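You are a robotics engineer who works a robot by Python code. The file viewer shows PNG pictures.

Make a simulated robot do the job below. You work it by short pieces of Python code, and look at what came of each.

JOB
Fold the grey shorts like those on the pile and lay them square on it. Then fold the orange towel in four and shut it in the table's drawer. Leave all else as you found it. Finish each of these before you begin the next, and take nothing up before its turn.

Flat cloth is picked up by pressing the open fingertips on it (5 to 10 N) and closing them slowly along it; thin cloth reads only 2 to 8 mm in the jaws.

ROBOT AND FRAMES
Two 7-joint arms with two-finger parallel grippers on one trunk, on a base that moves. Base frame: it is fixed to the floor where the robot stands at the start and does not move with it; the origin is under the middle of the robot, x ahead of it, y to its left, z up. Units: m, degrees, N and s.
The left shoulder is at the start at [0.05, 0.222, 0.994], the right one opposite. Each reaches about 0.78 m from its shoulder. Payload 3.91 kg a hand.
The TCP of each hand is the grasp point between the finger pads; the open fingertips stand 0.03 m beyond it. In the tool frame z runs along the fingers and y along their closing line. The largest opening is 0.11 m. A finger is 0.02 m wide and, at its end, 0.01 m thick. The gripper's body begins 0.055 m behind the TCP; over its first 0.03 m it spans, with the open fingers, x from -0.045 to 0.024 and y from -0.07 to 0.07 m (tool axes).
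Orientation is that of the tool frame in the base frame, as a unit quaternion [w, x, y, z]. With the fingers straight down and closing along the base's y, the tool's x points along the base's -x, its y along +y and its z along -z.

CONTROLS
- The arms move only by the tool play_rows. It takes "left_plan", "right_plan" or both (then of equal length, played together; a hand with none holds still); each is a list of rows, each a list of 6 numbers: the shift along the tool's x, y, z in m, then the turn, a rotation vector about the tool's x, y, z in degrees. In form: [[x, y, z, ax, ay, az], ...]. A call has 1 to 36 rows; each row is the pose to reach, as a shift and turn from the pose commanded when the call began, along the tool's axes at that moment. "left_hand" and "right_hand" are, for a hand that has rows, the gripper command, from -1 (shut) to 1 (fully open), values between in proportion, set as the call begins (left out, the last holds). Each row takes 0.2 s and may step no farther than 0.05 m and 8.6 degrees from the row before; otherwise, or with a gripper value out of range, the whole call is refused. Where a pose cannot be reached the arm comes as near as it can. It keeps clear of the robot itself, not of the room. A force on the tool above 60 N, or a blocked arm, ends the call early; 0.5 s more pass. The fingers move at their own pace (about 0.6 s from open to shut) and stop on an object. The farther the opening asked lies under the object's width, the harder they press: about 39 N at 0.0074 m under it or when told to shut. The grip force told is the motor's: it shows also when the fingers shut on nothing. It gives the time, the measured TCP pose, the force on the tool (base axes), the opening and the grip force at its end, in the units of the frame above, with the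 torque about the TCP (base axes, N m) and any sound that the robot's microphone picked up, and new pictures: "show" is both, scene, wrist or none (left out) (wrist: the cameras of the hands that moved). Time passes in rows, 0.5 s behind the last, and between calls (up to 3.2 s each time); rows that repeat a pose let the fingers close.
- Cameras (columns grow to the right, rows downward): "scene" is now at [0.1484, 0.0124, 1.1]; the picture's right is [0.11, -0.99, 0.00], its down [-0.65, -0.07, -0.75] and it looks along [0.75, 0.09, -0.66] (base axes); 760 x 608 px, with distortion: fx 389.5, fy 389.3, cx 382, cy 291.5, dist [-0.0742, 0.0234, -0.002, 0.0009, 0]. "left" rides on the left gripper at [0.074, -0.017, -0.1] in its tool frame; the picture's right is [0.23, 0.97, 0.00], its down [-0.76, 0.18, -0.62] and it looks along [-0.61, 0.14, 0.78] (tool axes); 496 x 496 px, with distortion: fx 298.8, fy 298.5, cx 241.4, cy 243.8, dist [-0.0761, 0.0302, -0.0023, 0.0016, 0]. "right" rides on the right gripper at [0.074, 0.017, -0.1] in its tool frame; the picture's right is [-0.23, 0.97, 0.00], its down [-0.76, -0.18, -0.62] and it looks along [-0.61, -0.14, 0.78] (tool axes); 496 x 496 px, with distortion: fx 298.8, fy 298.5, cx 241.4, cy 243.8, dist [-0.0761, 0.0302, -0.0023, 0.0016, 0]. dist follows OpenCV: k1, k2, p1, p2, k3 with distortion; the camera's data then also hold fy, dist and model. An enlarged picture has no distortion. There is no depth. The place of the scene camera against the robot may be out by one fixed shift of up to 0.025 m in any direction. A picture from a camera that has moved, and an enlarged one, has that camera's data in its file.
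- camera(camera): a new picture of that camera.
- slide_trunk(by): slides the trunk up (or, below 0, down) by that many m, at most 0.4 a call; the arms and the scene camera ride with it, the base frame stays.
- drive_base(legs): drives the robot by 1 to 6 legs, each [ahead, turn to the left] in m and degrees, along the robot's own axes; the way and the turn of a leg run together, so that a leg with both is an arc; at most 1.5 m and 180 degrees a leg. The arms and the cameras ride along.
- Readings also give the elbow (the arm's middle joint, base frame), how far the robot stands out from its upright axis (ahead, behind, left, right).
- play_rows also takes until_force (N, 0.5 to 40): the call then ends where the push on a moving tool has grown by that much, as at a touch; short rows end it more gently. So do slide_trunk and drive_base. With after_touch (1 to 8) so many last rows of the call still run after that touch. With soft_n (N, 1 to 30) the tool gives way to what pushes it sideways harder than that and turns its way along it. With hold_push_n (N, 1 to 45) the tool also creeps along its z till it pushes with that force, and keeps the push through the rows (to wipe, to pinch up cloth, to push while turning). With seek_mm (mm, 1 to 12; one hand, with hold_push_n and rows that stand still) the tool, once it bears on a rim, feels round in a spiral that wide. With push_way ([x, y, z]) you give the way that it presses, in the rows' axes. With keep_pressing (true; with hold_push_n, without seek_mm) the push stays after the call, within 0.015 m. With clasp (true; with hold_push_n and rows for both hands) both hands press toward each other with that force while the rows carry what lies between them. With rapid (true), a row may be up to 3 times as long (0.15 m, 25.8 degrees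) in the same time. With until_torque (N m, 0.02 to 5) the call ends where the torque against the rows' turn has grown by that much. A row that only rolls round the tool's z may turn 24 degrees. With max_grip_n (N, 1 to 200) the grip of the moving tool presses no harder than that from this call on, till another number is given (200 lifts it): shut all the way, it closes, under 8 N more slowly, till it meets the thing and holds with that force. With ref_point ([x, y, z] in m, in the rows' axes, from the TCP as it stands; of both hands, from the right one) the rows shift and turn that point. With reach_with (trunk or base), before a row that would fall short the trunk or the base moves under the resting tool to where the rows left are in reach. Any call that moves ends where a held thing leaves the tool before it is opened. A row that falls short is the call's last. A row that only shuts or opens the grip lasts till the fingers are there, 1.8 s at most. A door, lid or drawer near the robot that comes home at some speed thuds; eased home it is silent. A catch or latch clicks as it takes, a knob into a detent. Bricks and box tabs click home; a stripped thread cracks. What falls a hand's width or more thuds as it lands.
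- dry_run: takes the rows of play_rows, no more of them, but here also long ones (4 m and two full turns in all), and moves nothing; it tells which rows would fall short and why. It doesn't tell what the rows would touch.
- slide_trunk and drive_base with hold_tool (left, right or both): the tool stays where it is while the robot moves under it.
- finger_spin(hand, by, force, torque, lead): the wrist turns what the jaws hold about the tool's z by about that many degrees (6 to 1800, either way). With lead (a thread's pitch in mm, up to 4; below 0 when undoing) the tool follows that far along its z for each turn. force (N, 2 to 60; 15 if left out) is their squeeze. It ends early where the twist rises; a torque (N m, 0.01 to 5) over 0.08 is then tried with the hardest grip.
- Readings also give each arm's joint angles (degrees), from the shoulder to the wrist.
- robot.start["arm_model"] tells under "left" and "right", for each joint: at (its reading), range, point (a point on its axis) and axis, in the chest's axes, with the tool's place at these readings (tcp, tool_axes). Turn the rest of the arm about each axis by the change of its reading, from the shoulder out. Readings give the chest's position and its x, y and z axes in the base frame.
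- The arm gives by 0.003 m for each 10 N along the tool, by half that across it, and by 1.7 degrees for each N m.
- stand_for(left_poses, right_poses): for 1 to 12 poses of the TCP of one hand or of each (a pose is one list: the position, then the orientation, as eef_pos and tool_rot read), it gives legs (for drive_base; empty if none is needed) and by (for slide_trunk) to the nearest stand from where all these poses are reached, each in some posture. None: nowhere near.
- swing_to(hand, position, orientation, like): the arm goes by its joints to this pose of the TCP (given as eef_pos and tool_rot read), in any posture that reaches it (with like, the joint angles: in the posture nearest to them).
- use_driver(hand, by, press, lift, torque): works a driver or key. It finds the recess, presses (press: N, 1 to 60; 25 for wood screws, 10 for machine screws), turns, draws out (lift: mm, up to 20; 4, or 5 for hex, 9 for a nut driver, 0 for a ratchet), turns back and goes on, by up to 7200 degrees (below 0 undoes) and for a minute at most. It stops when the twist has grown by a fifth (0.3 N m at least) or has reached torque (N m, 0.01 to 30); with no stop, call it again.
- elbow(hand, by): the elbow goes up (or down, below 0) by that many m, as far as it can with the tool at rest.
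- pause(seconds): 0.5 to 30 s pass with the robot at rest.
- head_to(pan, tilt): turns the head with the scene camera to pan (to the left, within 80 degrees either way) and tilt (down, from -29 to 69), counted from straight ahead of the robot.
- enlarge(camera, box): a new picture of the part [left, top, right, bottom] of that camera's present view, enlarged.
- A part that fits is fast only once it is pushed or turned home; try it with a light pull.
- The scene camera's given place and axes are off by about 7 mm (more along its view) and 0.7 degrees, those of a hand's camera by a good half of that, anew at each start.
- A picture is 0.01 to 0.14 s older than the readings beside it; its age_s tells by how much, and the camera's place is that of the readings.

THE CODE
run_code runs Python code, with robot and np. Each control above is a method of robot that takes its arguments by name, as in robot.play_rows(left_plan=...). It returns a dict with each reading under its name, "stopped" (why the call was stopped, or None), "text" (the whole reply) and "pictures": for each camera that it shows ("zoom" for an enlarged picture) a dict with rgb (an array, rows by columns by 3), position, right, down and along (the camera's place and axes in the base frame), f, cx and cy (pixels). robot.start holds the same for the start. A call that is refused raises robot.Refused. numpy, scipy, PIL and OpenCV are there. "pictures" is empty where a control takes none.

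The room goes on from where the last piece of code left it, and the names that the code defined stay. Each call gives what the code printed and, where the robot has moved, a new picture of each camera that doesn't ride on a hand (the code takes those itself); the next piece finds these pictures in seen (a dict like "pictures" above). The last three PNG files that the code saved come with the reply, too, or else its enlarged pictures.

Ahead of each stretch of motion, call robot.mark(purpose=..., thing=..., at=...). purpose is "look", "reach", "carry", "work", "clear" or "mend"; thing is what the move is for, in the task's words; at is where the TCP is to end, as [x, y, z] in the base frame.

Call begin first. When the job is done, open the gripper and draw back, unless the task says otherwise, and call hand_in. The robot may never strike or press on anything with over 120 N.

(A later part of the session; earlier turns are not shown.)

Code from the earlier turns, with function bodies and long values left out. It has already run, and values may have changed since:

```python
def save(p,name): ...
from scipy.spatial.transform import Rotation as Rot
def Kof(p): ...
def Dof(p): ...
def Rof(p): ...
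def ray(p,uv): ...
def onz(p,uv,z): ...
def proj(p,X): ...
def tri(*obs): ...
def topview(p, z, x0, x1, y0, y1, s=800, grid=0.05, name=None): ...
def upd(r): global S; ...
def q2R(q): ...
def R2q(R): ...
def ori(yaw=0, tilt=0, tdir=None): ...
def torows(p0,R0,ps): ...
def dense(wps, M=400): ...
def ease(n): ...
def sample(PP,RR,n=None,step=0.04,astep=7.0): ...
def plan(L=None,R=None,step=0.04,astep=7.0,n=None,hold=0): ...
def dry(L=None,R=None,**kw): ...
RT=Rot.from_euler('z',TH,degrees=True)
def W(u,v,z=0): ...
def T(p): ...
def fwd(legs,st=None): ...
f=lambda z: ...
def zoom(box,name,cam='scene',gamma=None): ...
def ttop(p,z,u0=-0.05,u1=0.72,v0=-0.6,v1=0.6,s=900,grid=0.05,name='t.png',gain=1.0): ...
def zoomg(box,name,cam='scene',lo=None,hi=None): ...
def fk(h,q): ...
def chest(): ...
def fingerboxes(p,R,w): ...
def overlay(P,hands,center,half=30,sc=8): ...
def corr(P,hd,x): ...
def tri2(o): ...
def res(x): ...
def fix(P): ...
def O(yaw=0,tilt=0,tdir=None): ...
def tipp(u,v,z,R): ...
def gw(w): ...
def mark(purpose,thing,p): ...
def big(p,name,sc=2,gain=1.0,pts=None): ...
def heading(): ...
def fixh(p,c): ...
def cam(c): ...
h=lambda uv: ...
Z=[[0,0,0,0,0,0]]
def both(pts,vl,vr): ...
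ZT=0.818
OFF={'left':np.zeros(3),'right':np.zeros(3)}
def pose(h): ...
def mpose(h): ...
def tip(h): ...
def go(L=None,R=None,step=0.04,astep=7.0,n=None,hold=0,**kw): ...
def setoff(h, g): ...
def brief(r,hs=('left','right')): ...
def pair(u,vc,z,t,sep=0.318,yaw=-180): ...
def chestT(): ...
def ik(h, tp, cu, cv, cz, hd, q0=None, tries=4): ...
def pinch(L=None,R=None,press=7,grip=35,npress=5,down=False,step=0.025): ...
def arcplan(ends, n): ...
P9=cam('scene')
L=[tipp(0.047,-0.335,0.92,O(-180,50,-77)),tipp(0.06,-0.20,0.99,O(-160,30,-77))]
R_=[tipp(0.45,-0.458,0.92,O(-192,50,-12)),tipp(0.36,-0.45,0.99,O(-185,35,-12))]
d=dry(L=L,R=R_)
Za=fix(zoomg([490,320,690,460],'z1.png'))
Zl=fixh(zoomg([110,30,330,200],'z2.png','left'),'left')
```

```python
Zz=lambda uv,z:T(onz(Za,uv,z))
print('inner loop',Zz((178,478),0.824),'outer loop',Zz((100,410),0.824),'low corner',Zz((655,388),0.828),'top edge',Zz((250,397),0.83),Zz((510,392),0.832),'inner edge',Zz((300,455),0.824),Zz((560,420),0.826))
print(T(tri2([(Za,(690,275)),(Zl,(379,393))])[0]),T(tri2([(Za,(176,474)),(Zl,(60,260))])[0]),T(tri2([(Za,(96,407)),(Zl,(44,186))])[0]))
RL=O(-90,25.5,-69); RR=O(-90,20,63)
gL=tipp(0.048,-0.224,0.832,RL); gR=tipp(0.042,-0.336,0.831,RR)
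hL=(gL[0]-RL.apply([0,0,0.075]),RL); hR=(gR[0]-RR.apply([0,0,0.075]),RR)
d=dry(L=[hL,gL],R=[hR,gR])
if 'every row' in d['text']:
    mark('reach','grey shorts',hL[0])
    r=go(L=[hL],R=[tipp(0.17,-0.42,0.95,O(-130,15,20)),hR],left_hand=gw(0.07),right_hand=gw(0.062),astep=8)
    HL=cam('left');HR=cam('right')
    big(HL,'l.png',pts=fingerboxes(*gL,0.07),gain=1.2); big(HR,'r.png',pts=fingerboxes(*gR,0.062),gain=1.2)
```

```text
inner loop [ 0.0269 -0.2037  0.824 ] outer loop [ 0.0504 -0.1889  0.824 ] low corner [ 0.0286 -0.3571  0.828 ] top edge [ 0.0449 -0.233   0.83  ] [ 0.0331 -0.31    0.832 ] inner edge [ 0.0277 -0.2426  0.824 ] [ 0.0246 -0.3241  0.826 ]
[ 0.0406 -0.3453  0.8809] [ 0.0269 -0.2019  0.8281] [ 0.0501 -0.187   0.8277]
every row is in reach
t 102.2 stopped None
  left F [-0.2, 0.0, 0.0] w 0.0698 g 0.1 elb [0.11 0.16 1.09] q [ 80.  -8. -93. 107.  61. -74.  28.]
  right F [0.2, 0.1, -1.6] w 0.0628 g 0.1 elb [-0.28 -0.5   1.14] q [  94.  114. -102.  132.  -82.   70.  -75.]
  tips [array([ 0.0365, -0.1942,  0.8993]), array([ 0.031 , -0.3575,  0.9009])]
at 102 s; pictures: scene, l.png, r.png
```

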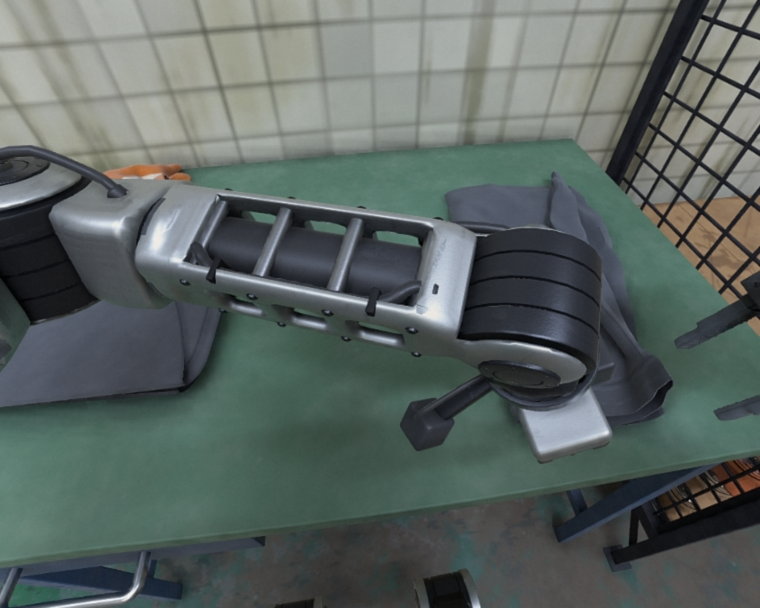

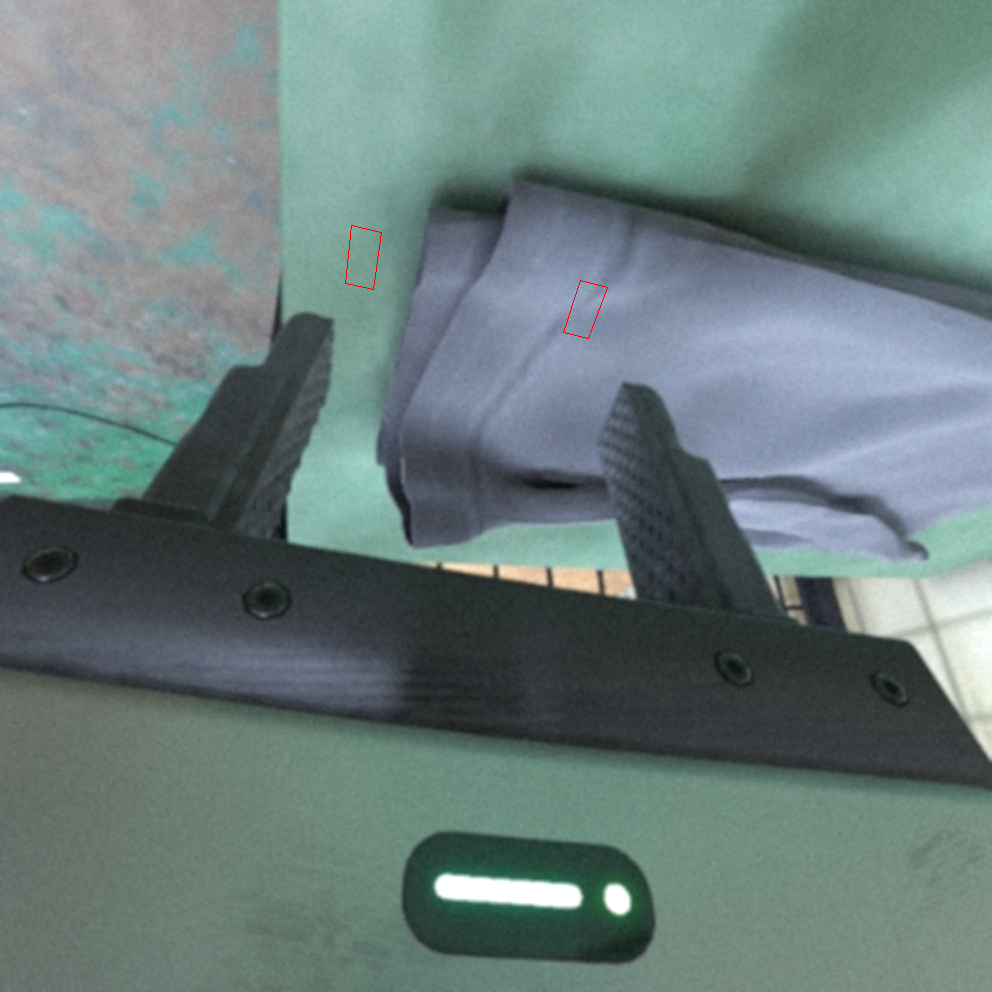

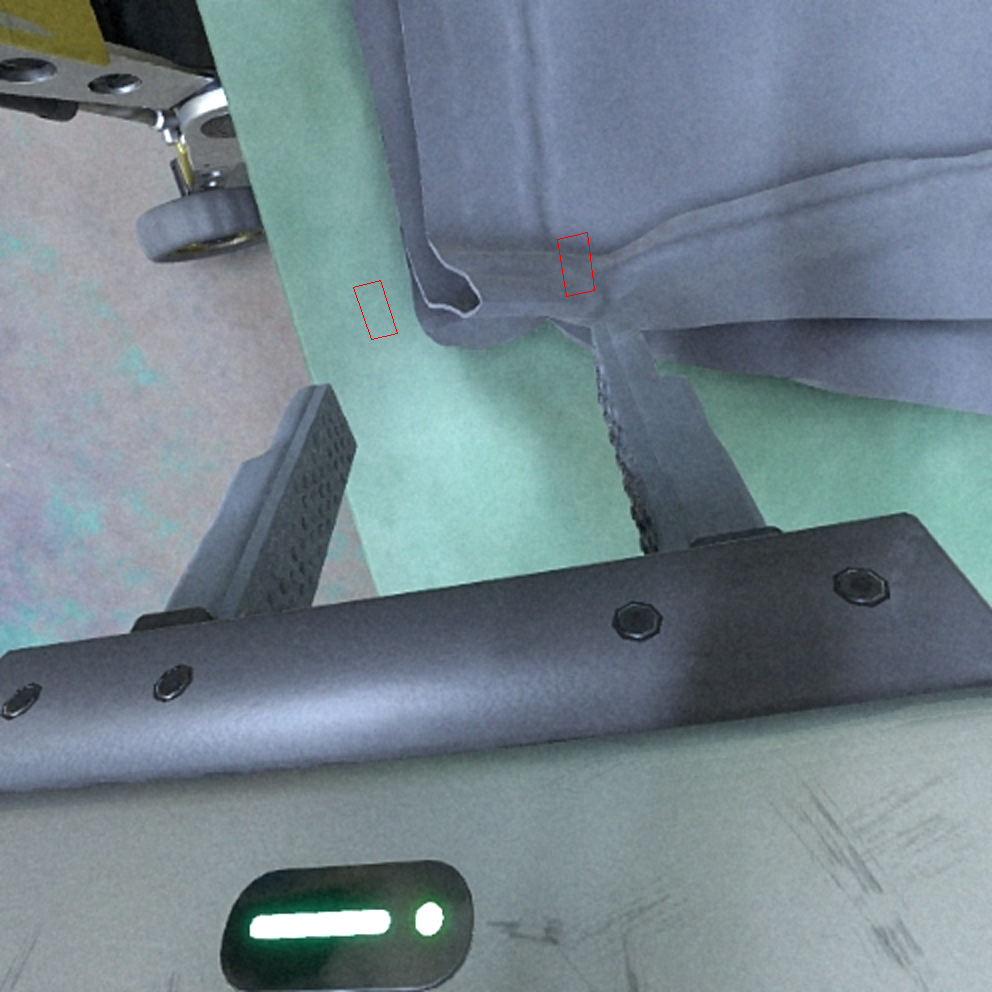

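```python
gR=tipp(0.041,-0.337,0.831,RR); gL=tipp(0.048,-0.223,0.832,RL)
R35=O(-90,34,73)
Rw=[tipp(0.036,-0.318,0.905,O(-90,30,70)),tipp(0.041,-0.288,0.87,R35),tipp(0.041,-0.29,0.845,R35),tipp(0.041,-0.318,0.836,O(-90,27,69)),gR]
d=dry(L=[gL],R=Rw,step=0.02)
if 'every row' in d['text']:
    mark('reach','grey shorts',gR[0])
    r=go(L=[gL],R=Rw,step=0.02)
    r=upd(robot.play_rows(left_plan=Z*4,right_plan=Z*4,hold_push_n=7)); brief(r); print(tip('left'),tip('right'))
    big(cam('left'),'l.png',sc=1.5,gain=1.2);big(cam('right'),'r.png',sc=1.5,gain=1.2)
```

```text
every row is in reach
t 104.6 stopped None
  left F [-0.1, 0.0, 0.7] w 0.0698 g 0.1 elb [0.09 0.14 1.06] q [  73.  -13. -100.   95.   55.  -67.   24.]
  right F [-0.9, 2.1, -0.7] w 0.0628 g 0.0 elb [-0.24 -0.51  1.14] q [  88.  105. -114.  130.  -92.   55.  -69.]
  tips [array([ 0.0483, -0.2233,  0.8324]), array([ 0.0416, -0.338 ,  0.8313])]
t 105.6 stopped None
  left F [0.2, 3.9, 5.9] w 0.0694 g 0.1 elb [0.09 0.14 1.06] q [  72.  -13. -100.   94.   55.  -66.   24.]
  right F [-1.1, -1.2, 7.5] w 0.0628 g 0.0 elb [-0.24 -0.51  1.14] q [  88.  105. -114.  130.  -93.   54.  -69.]
[ 0.0481 -0.2244  0.8301] [ 0.0414 -0.3366  0.8287]
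at 106 s; pictures: scene, l.png, r.png
```

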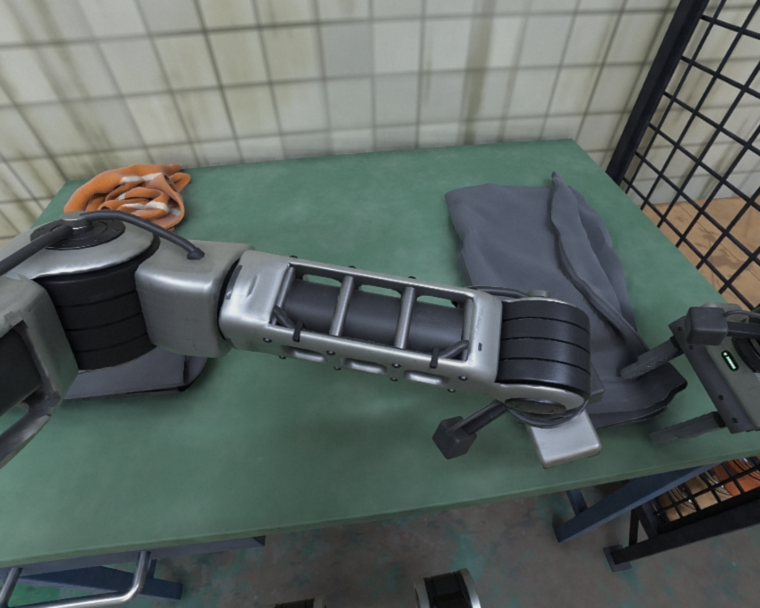

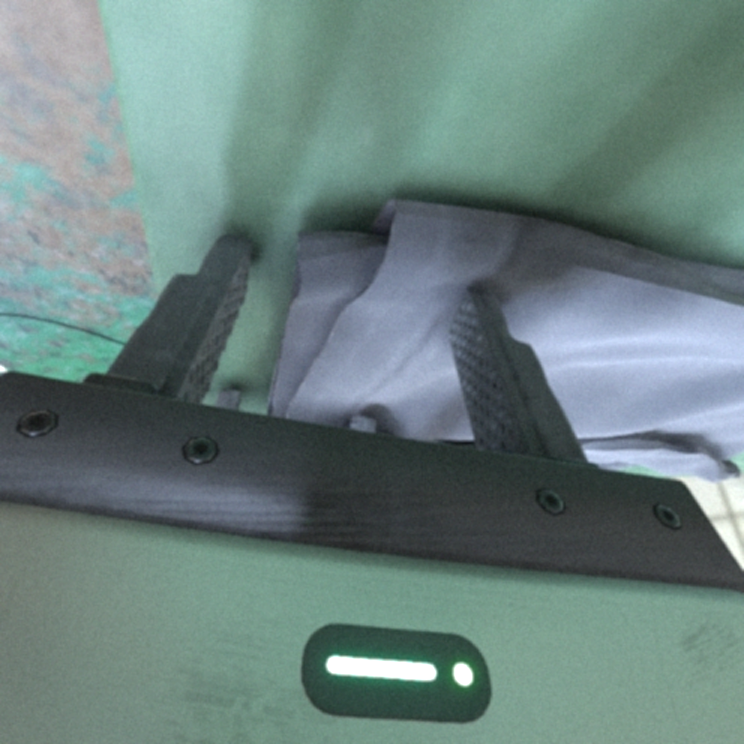

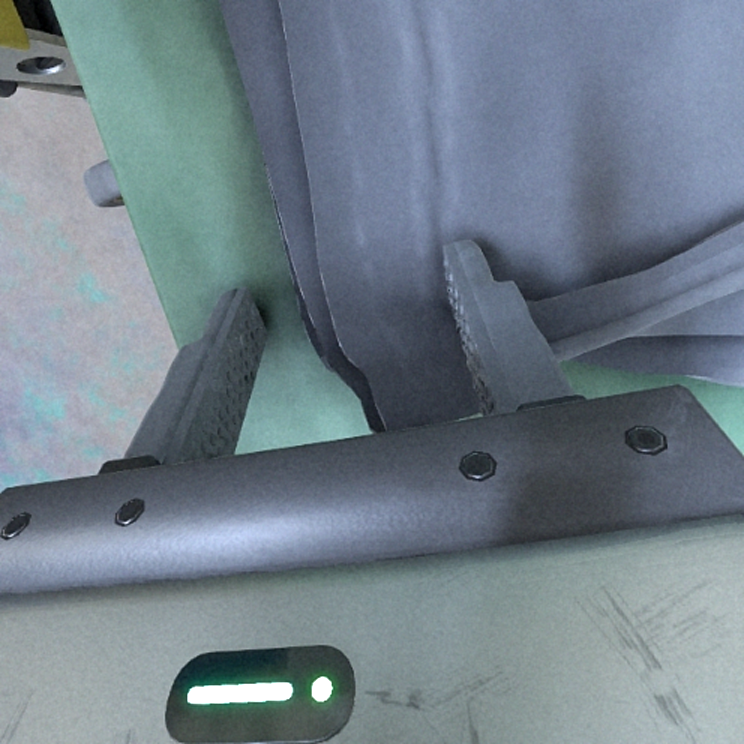

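```python
def shiftrows(h,dT,fr):
    d=mpose(h)[1].inv().apply(RT.apply(dT)); return [[float(x) for x in np.r_[d*f,0,0,0]] for f in fr]
fr=[0.5,0.9,1,1,1,1]
mark('reach','grey shorts',gR[0]+RT.apply([0.018,0,0]))
r=upd(robot.play_rows(left_plan=shiftrows('left',[0.018,0,-0.001],fr),right_plan=shiftrows('right',[0.017,0,-0.001],fr),hold_push_n=8,left_hand=-1,right_hand=-1,max_grip_n=38)); brief(r); print(tip('left'),tip('right'))
big(cam('left'),'l.png',sc=1.5,gain=1.2);big(cam('right'),'r.png',sc=1.5,gain=1.2)
```

```text
t 107.6 stopped None
  left F [-2.2, 2.6, 6.4] w 0.007 g 9.3 elb [0.09 0.14 1.06] q [  73.  -12. -100.   91.   56.  -65.   20.]
  right F [-1.8, -2.3, 9.2] w 0.0062 g 9.7 elb [-0.22 -0.51  1.14] q [  88.  101. -114.  127.  -92.   53.  -68.]
[ 0.0665 -0.2263  0.8285] [ 0.0599 -0.3347  0.827 ]
at 108 s; pictures: scene, l.png, r.png
```

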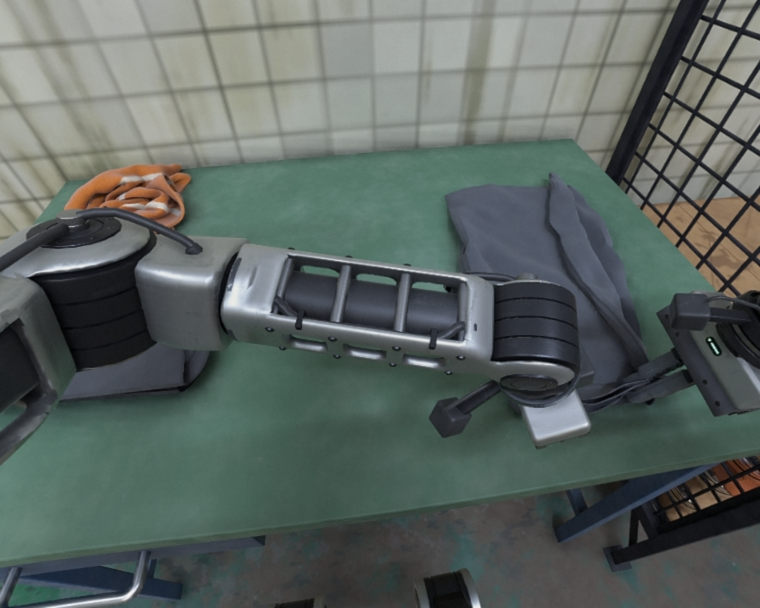

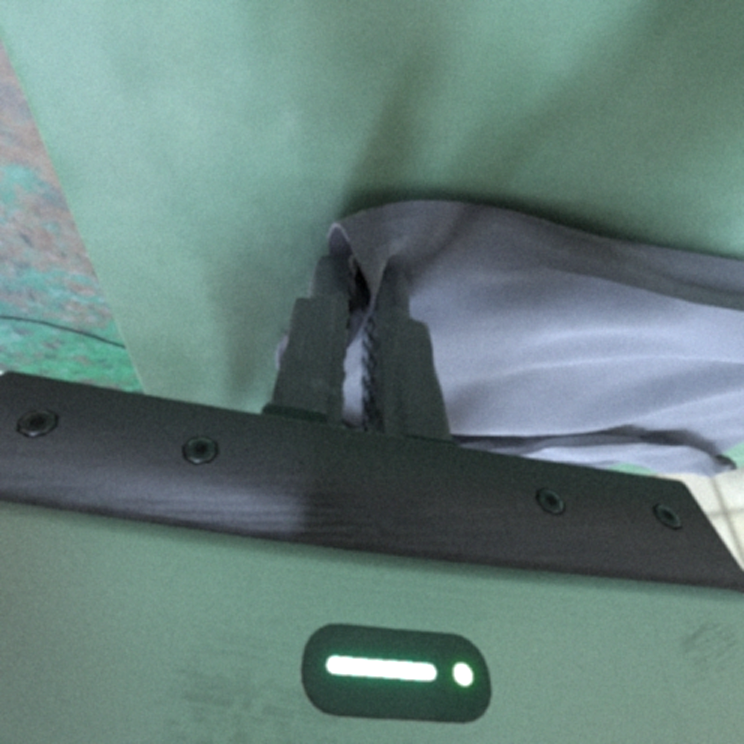

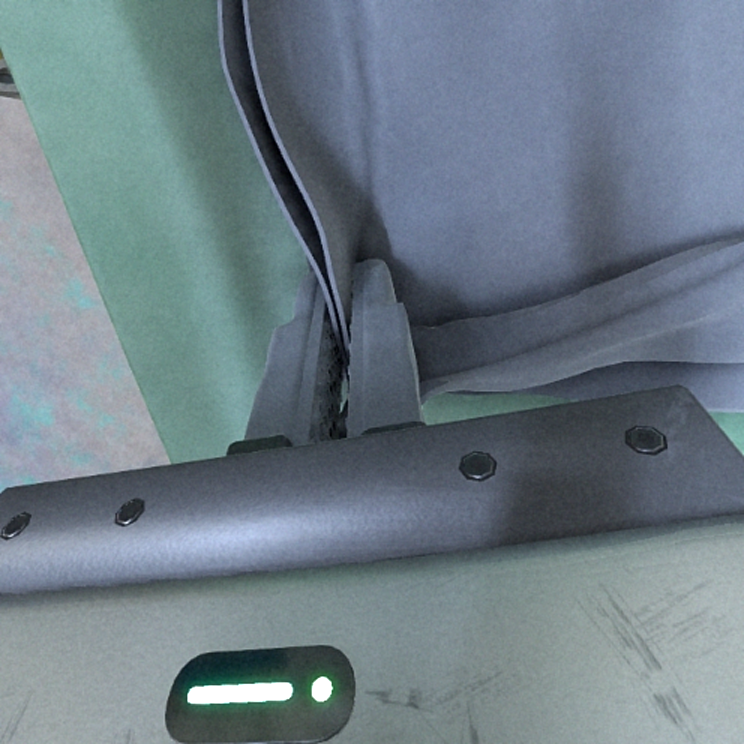

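```python
r=upd(robot.play_rows(left_plan=Z*2,right_plan=Z*2,left_hand=-1,right_hand=-1,max_grip_n=200)); brief(r)
OFF['left']=mpose('left')[1].apply([0,0,0.003]);OFF['right']=mpose('right')[1].apply([0,0,0.003])
L=[tipp(0.09,-0.224,0.91,O(-90,26,-62))];R_=[tipp(0.085,-0.337,0.91,O(-90,22,58))]
mark('work','grey shorts',L[0][0])
r=go(L=L,R=R_,step=0.025)
big(cam('left'),'l.png',sc=1.5,gain=1.2);big(cam('right'),'r.png',sc=1.5,gain=1.2)
Za=fix(zoomg([480,230,760,454],'z1.png'))
```

```text
t 108.0 stopped None
  left F [-2.4, 2.6, 6.8] w 0.007 g 9.1 elb [0.09 0.14 1.06] q [  73.  -12. -100.   91.   56.  -65.   20.]
  right F [-1.8, -2.0, 9.0] w 0.0062 g 9.2 elb [-0.22 -0.51  1.14] q [  88.  101. -114.  127.  -92.   53.  -68.]
t 109.5 stopped None
  left F [-0.8, -3.0, -2.1] w 0.0062 g 6.7 elb [0.1  0.14 1.1 ] q [ 81. -12. -91.  94.  63. -73.  18.]
  right F [0.1, 5.1, -2.0] w 0.0062 g 8.8 elb [-0.22 -0.51  1.14] q [  94.  102. -100.  128.  -82.   67.  -67.]
  tips [array([ 0.0901, -0.2235,  0.9101]), array([ 0.0844, -0.337 ,  0.9094])]
at 109 s; pictures: scene, l.png, r.png, z1.png
```

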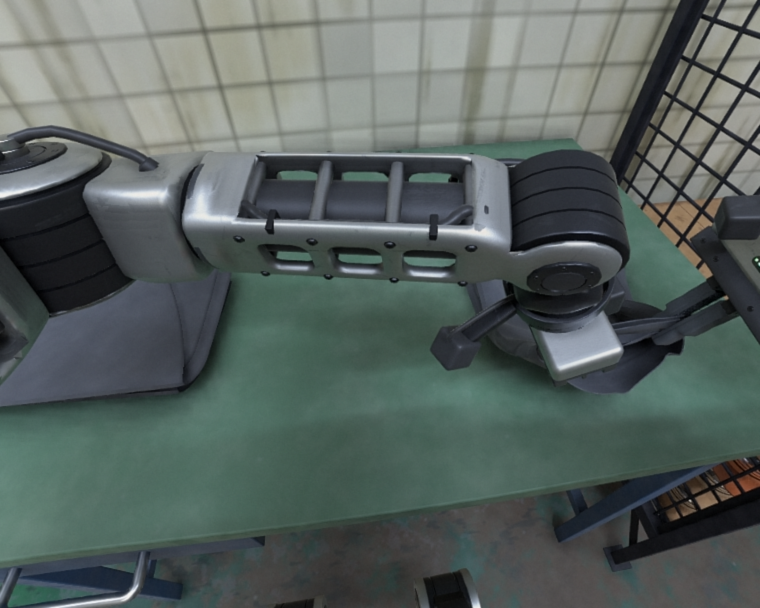

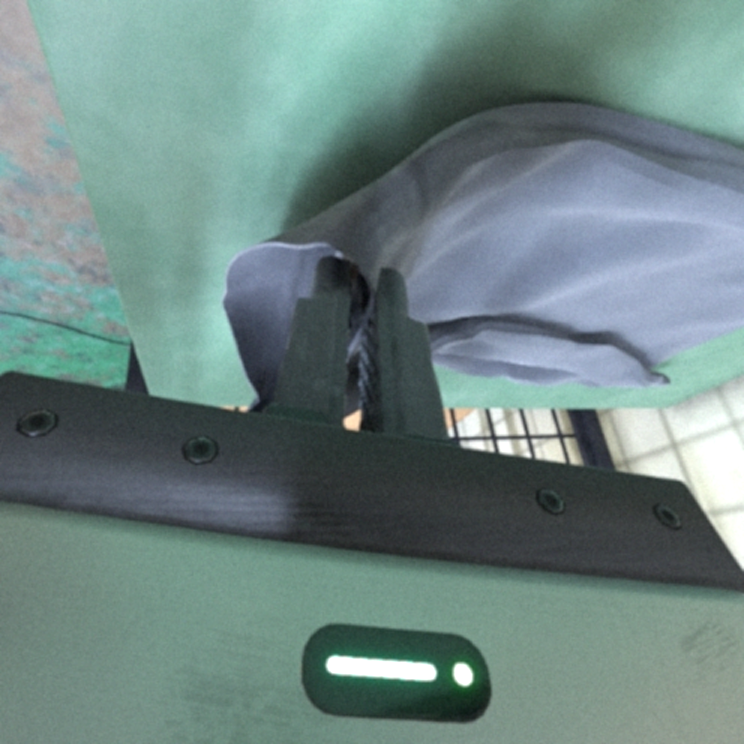

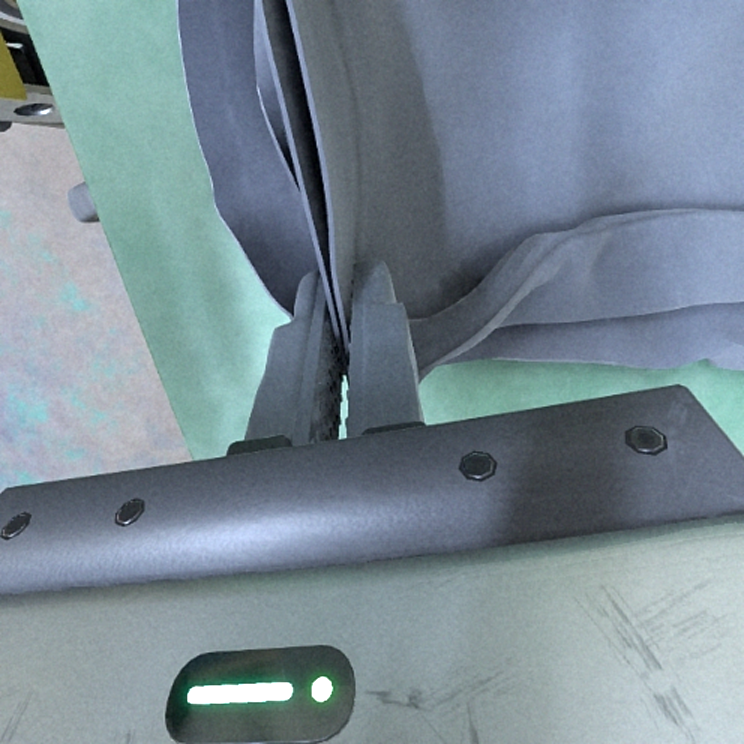

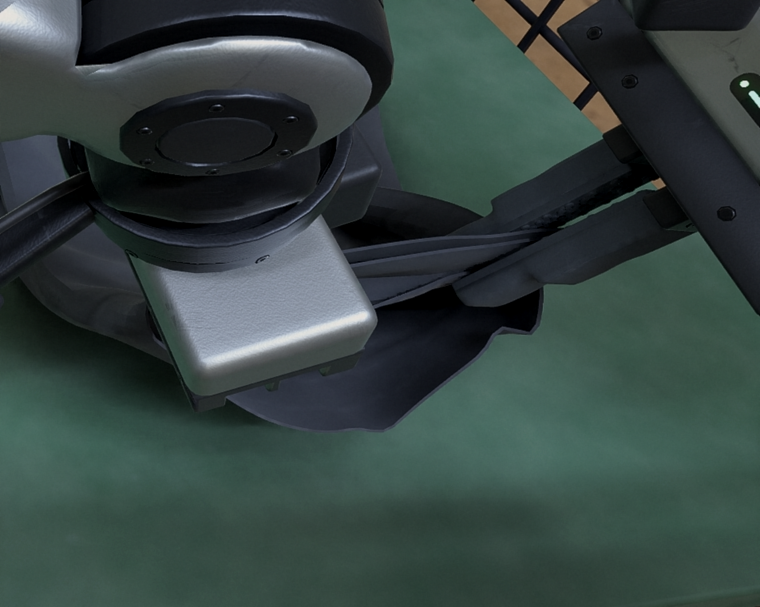

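```python
SEP=0.110
def Of(fwd,side,yaw=-90):
    # fingers lean fwd deg ahead and side deg to the left; closing line stays in the u-z plane
    return RT*Rot.from_euler('y',-fwd,degrees=True)*Rot.from_euler('x',side,degrees=True)*ori(yaw)
def pw(u,vc,z,f,sl=-18,sr=20):
    return tipp(u,vc+SEP/2,z,Of(f,sl)),tipp(u,vc-SEP/2,z,Of(f,sr))
print(RT.inv().apply(Of(20,-18).apply([0,0,1])))
ps=[pw(0.18,-0.265,1.05,16,-22,19),pw(0.24,-0.17,1.22,25,-20,20),pw(0.26,-0.02,1.32,30,-18,20)]
L=[p[0] for p in ps];R_=[p[1] for p in ps]
d=dry(L=L,R=R_)
if 'every row' in d['text']:
    mark('carry','grey shorts',L[-1][0])
    r=go(L=L,R=R_,step=0.028)
    big(cam('left'),'l.png',sc=1.5,gain=1.2);big(cam('right'),'r.png',sc=1.5,gain=1.2)
```

```text
[ 0.3253 -0.309  -0.8937]
every row is in reach
t 114.4 stopped None
  left F [0.6, -2.7, -1.0] w 0.0062 g 6.0 elb [0.07 0.29 1.3 ] q [ 119.   16.  -59.   71.   89. -104.  -34.]
  right F [0.9, 1.1, -3.5] w 0.0062 g 9.7 elb [ 0.02 -0.34  1.33] q [131.  29. -80.  75. -72.  91. -39.]
  tips [array([0.2584, 0.0345, 1.3203]), array([ 0.2581, -0.0771,  1.3199])]
at 115 s; pictures: scene, l.png, r.png
```

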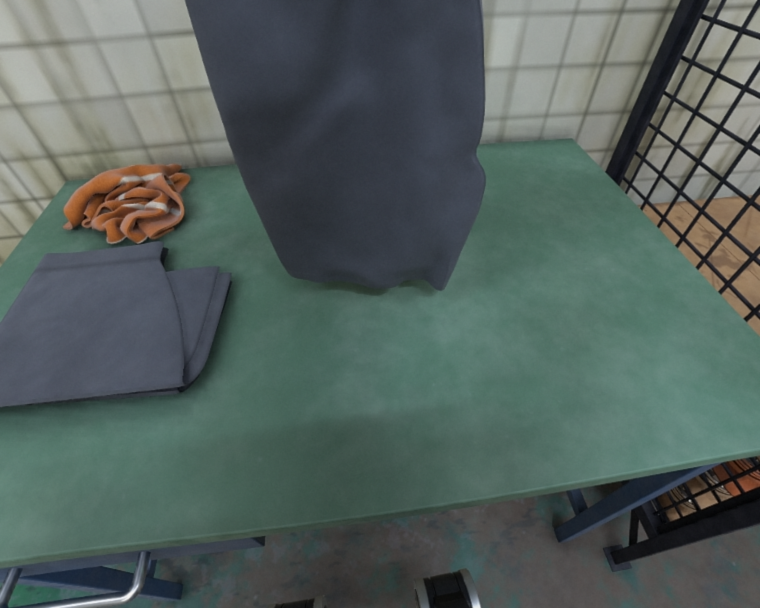

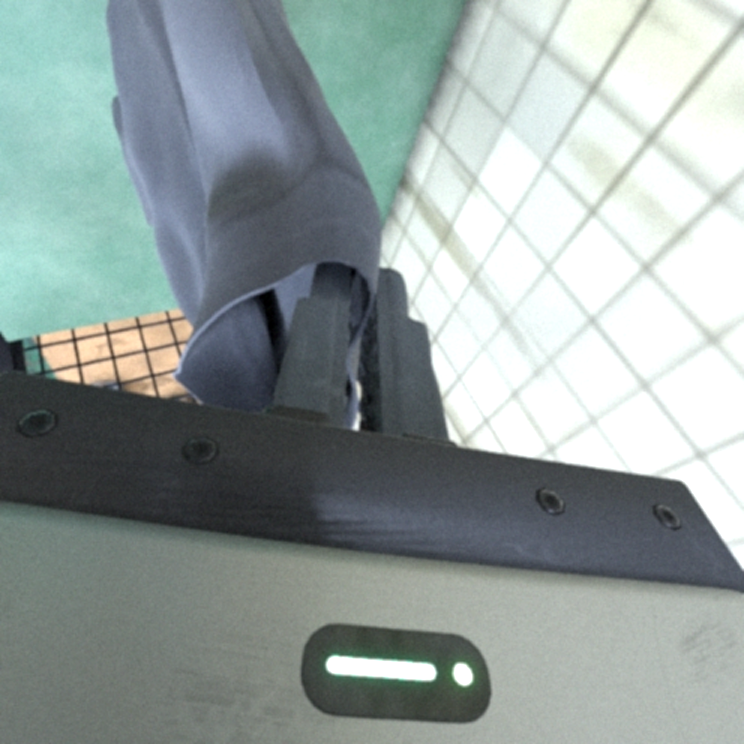

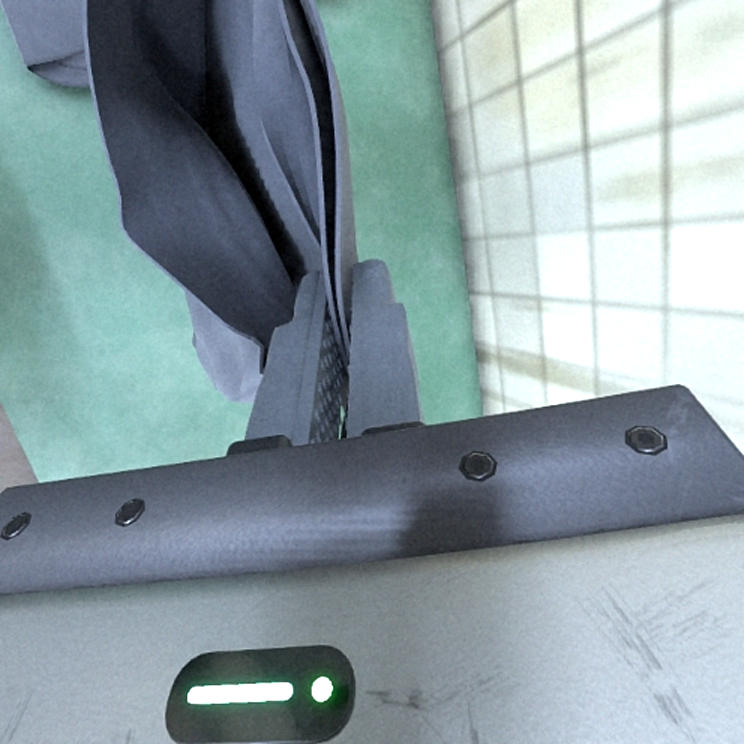

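```python
P10=cam('scene'); Za=fix(zoomg([180,60,500,316],'z1.png'))
def onu(P,uv,u):
    d=RT.inv().apply(ray(P,uv)[0]); o=T(P['position']); return np.round(o+d*(u-o[0])/d[0],3)
for uv in [(290,276),(375,293),(443,290),(485,180),(483,50),(186,0),(225,135)]: print(uv,onu(P10,uv,0.22),onu(P10,uv,0.25))
ttop(P10,0.846,u0=0.05,u1=0.55,v0=0.05,v1=0.55,s=1500,gain=1.5,name='t.png',grid=0.025)
HR=cam('right'); big(HR,'r.png',sc=1.5)
```

```text
(290, 276) [0.22  0.04  0.924] [0.25  0.046 0.894]
(375, 293) [ 0.22  -0.056  0.877] [ 0.25  -0.06   0.843]
(443, 290) [ 0.22  -0.144  0.866] [ 0.25  -0.156  0.832]
(485, 180) [ 0.22  -0.171  1.025] [ 0.25  -0.185  1.005]
(483, 50) [ 0.22  -0.148  1.144] [ 0.25  -0.16   1.135]
(186, 0) [0.22  0.062 1.187] [0.25  0.069 1.182]
(225, 135) [0.22  0.063 1.093] [0.25  0.071 1.08 ]
at 118 s; pictures: z1.png, t.png, r.png
```

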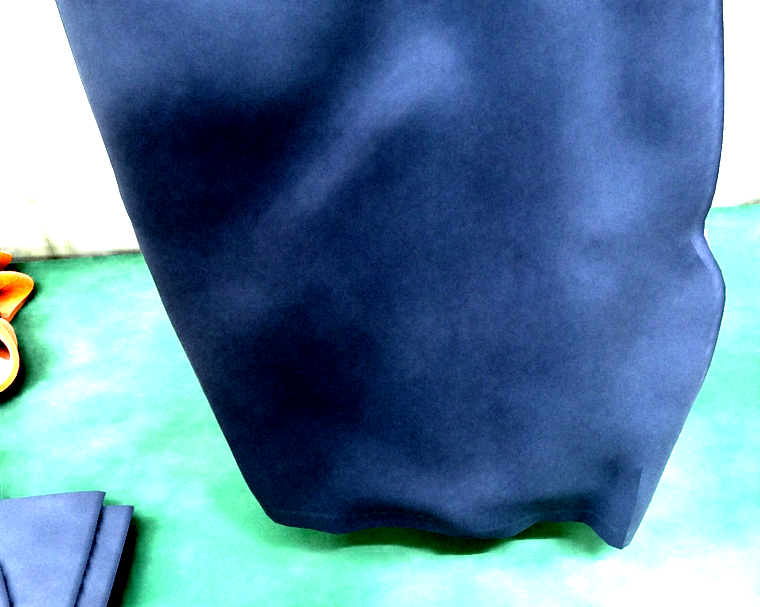

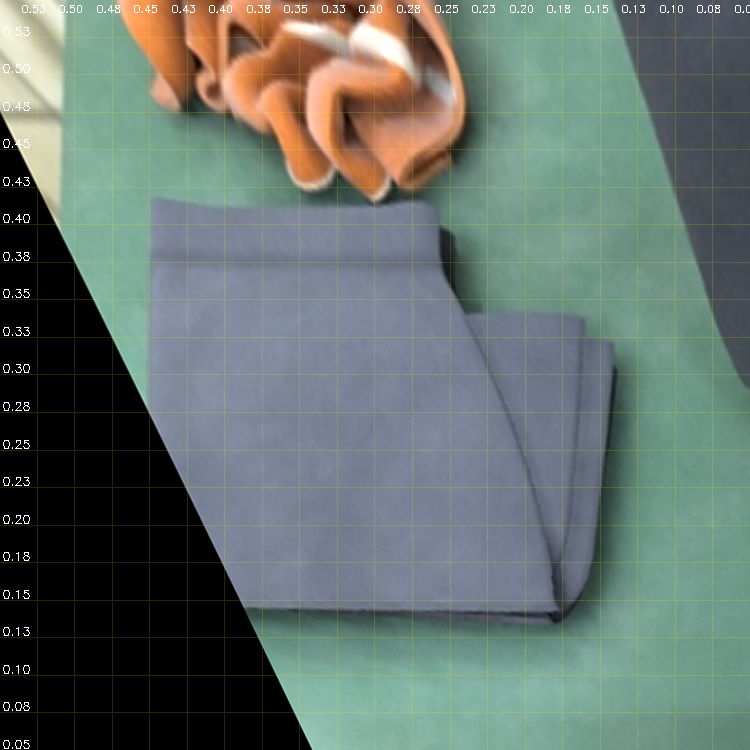

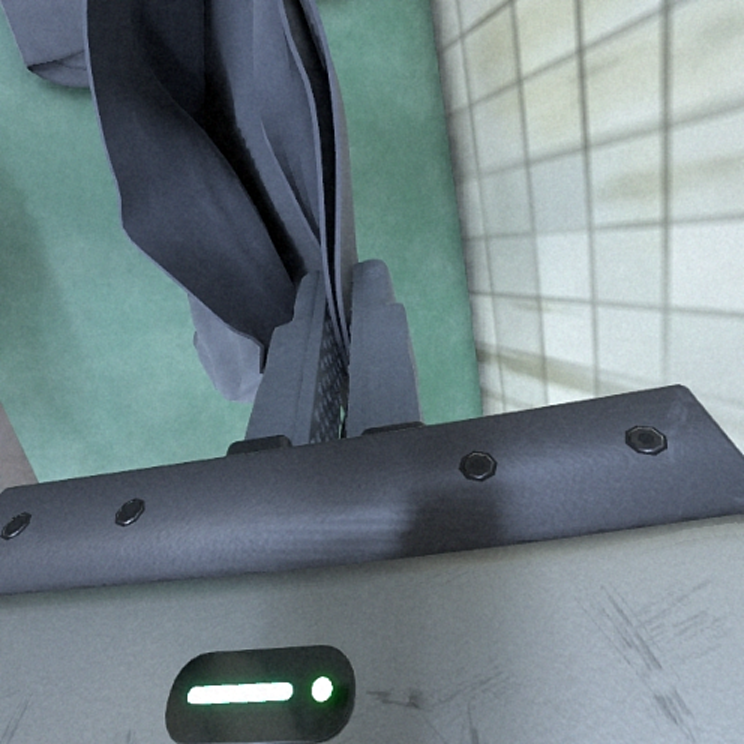

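```python
mark('carry','grey shorts',W(0.22,0.2,1.385))
r=upd(robot.slide_trunk(by=0.04)); 
r=upd(robot.drive_base(legs=[[0,20]])); brief(r); print(chestT(),tip('left'),tip('right'))
r=upd(robot.head_to(pan=12,tilt=45))
ps=[pw(0.385,0.351,1.345,50,-8,28)]
L=[p[0] for p in ps];R_=[p[1] for p in ps]
d=dry(L=L,R=R_)
c0,hd=chestT()
for nm,a in dict(top=pw(0.385,0.351,1.345,50,-8,28),touch=pw(0.375,0.351,1.28,46,-8,28),near=pw(0.14,0.351,1.09,10,-12,25),end=pw(0.385,0.351,0.885,38,-8,30)).items():
    for hh,tp in zip(('left','right'),a):
        e,q,pts=ik(hh,tp,c0[0],c0[1],c0[2],hd); print(nm,hh,round(e,1),np.round(q))
```

```text
t 120.9 stopped None
  left F [-0.8, 0.4, -1.6] w 0.0062 g 5.8 elb [-0.05  0.37  1.34] q [ 120.   16.  -60.   71.   90. -104.  -34.]
  right F [-0.1, 2.1, -3.2] w 0.0059 g 9.2 elb [ 0.13 -0.24  1.37] q [130.  29. -80.  75. -72.  91. -39.]
(array([-0.2284,  0.0029,  1.1877]), np.float64(19.740254389337696)) [0.2197 0.1971 1.3598] [0.2573 0.0928 1.3602]
left hand would fall short: row 7, 8 (row 7: the arm is stretched; short by 0.004 m and 0.0 degrees; the last pose is in reach with the trunk moved by 0.05 m; with reach_with the robot looks for a place from which the rows are in reach)
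top left 7.6 [ 118.    7.  -69.    8.   93.  -74. -109.]
top right 0.0 [123. -16. -94.  17. -88.  64. -46.]
touch left 0.0 [108.  18. -63.  33.  84. -77. -97.]
touch right 0.0 [119.  -5. -95.  43. -94.  62. -29.]
near left 0.0 [ 89.  54. -66.  91.  98. -99. -72.]
near right 0.0 [109.   1. -93.  86. -86.  67.  15.]
end left 0.0 [  67.   20.  -62.   40.   75.  -49. -102.]
end right 0.0 [  77.   -1. -100.   48. -129.   36.   -8.]
at 122 s; pictures: scene
```

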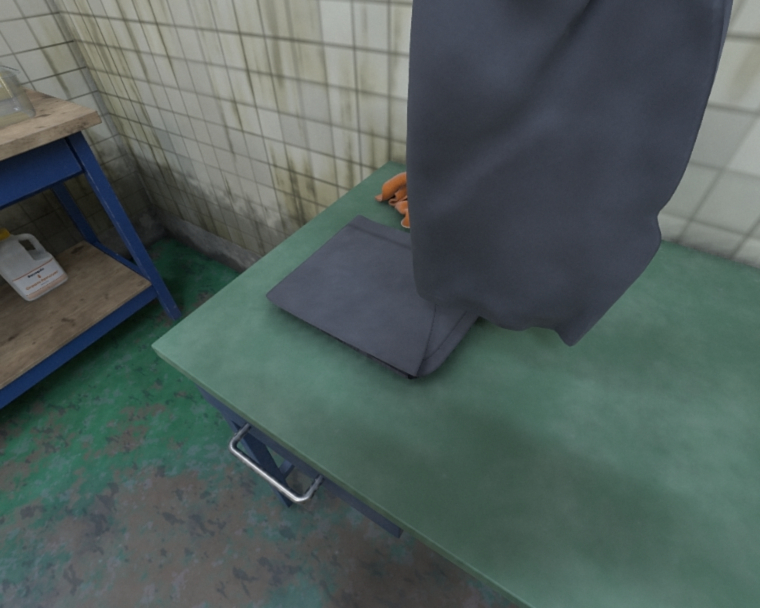

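```python
P11=cam('scene')
print(T(onz(P11,[(266,296),(359,215),(416,374)],0.846)))
ps=[pw(0.378,0.351,1.33,50,-8,28)]
L=[p[0] for p in ps];R_=[p[1] for p in ps]
d=dry(L=L,R=R_)
if 'every row' in d['text']:
    mark('carry','grey shorts',L[-1][0])
    r=go(L=L,R=R_,step=0.022,hold=3)
    Za=fix(zoomg([250,110,530,334],'z1.png'))
    big(cam('left'),'l.png',sc=1.5,gain=1.2);big(cam('right'),'r.png',sc=1.5,gain=1.2)
```

```text
[[0.158  0.4459 0.846 ]
 [0.4212 0.4422 0.846 ]
 [0.1509 0.1738 0.846 ]]
every row is in reach
t 129.7 stopped None
  left F [-1.1, -2.6, -1.3] w 0.0062 g 6.2 elb [-0.02  0.36  1.32] q [ 114.   12.  -57.   20.   80.  -77. -103.]
  right F [-0.2, 0.9, -3.2] w 0.0062 g 9.3 elb [ 0.1  -0.04  1.34] q [121.  -9. -91.  33. -96.  64. -36.]
  tips [array([0.3783, 0.4048, 1.3295]), array([0.3779, 0.2956, 1.3293])]
at 131 s; pictures: scene, z1.png, l.png, r.png
```

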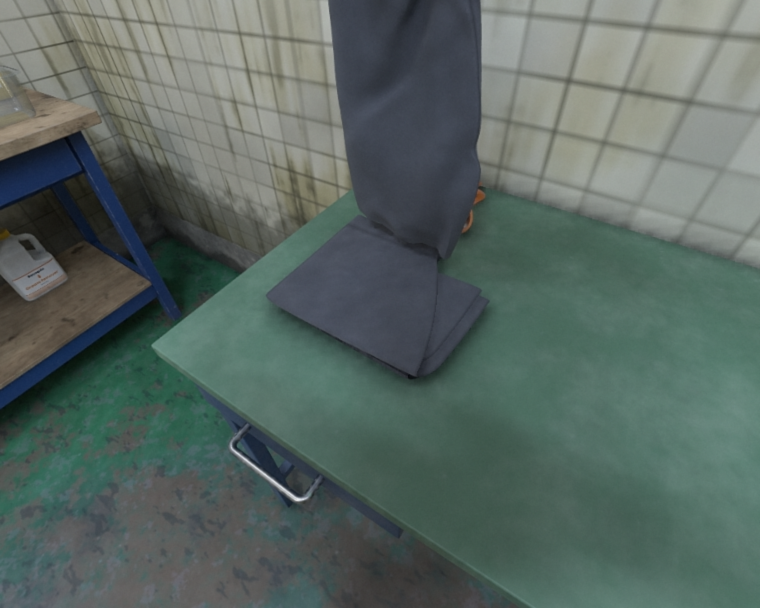

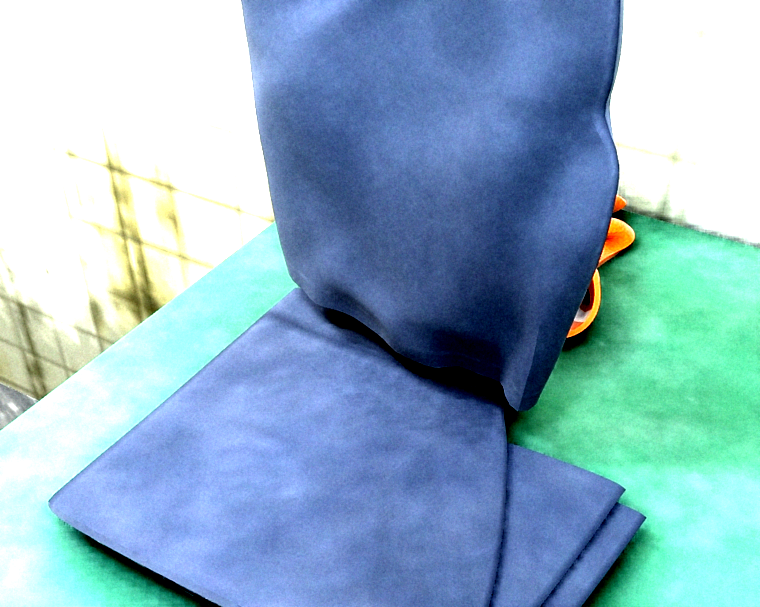

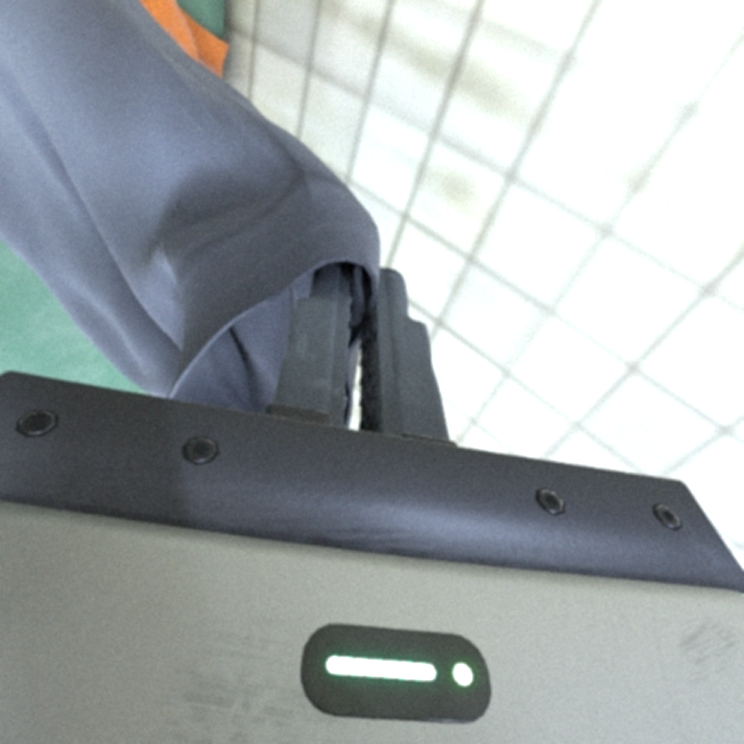

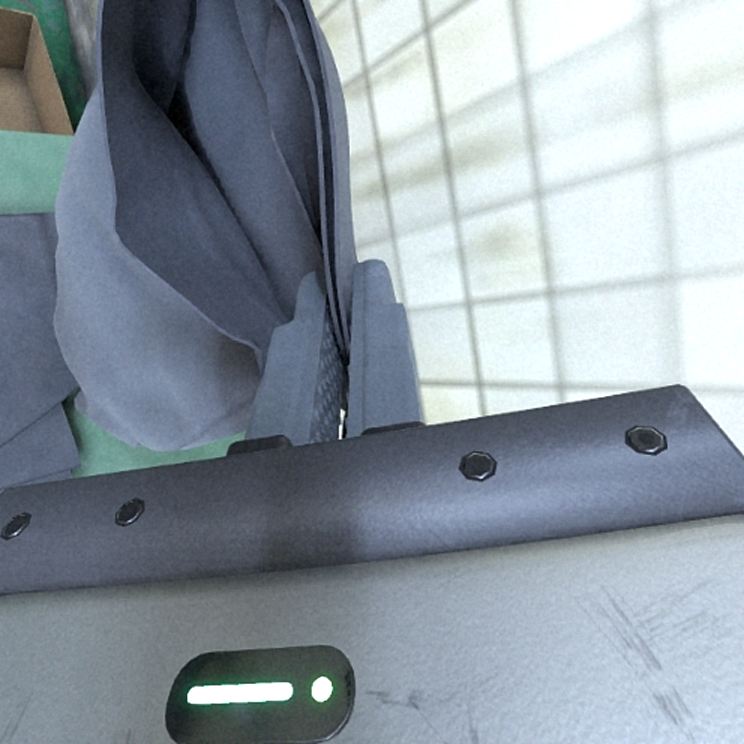

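```python
ps=[pw(0.335,0.351,1.30,44,-9,27),pw(0.275,0.351,1.26,36,-11,25),pw(0.215,0.351,1.215,26,-13,24)]
L=[p[0] for p in ps];R_=[p[1] for p in ps]
d=dry(L=L,R=R_)
if 'every row' in d['text']:
    mark('carry','grey shorts',L[-1][0])
    r=go(L=L,R=R_,step=0.025)
    P12=cam('scene');Za=fix(zoomg([250,170,530,394],'z1.png'))
    HL=cam('left');HR=cam('right');big(HL,'l.png',sc=1.5,gain=1.2);big(HR,'r.png',sc=1.5,gain=1.2)
```

```text
every row is in reach
t 134.1 stopped None
  left F [1.3, -3.4, -1.2] w 0.0062 g 6.1 elb [-0.11  0.48  1.23] q [  98.   42.  -58.   74.   93. -100.  -78.]
  right F [0.2, 2.4, -2.4] w 0.0051 g 39.3 elb [ 0.13 -0.08  1.34] q [120.  -1. -89.  70. -88.  76.  -1.]
  tips [array([0.2151, 0.4074, 1.2155]), array([0.2151, 0.297 , 1.2159])]
at 134 s; pictures: scene, z1.png, l.png, r.png
```

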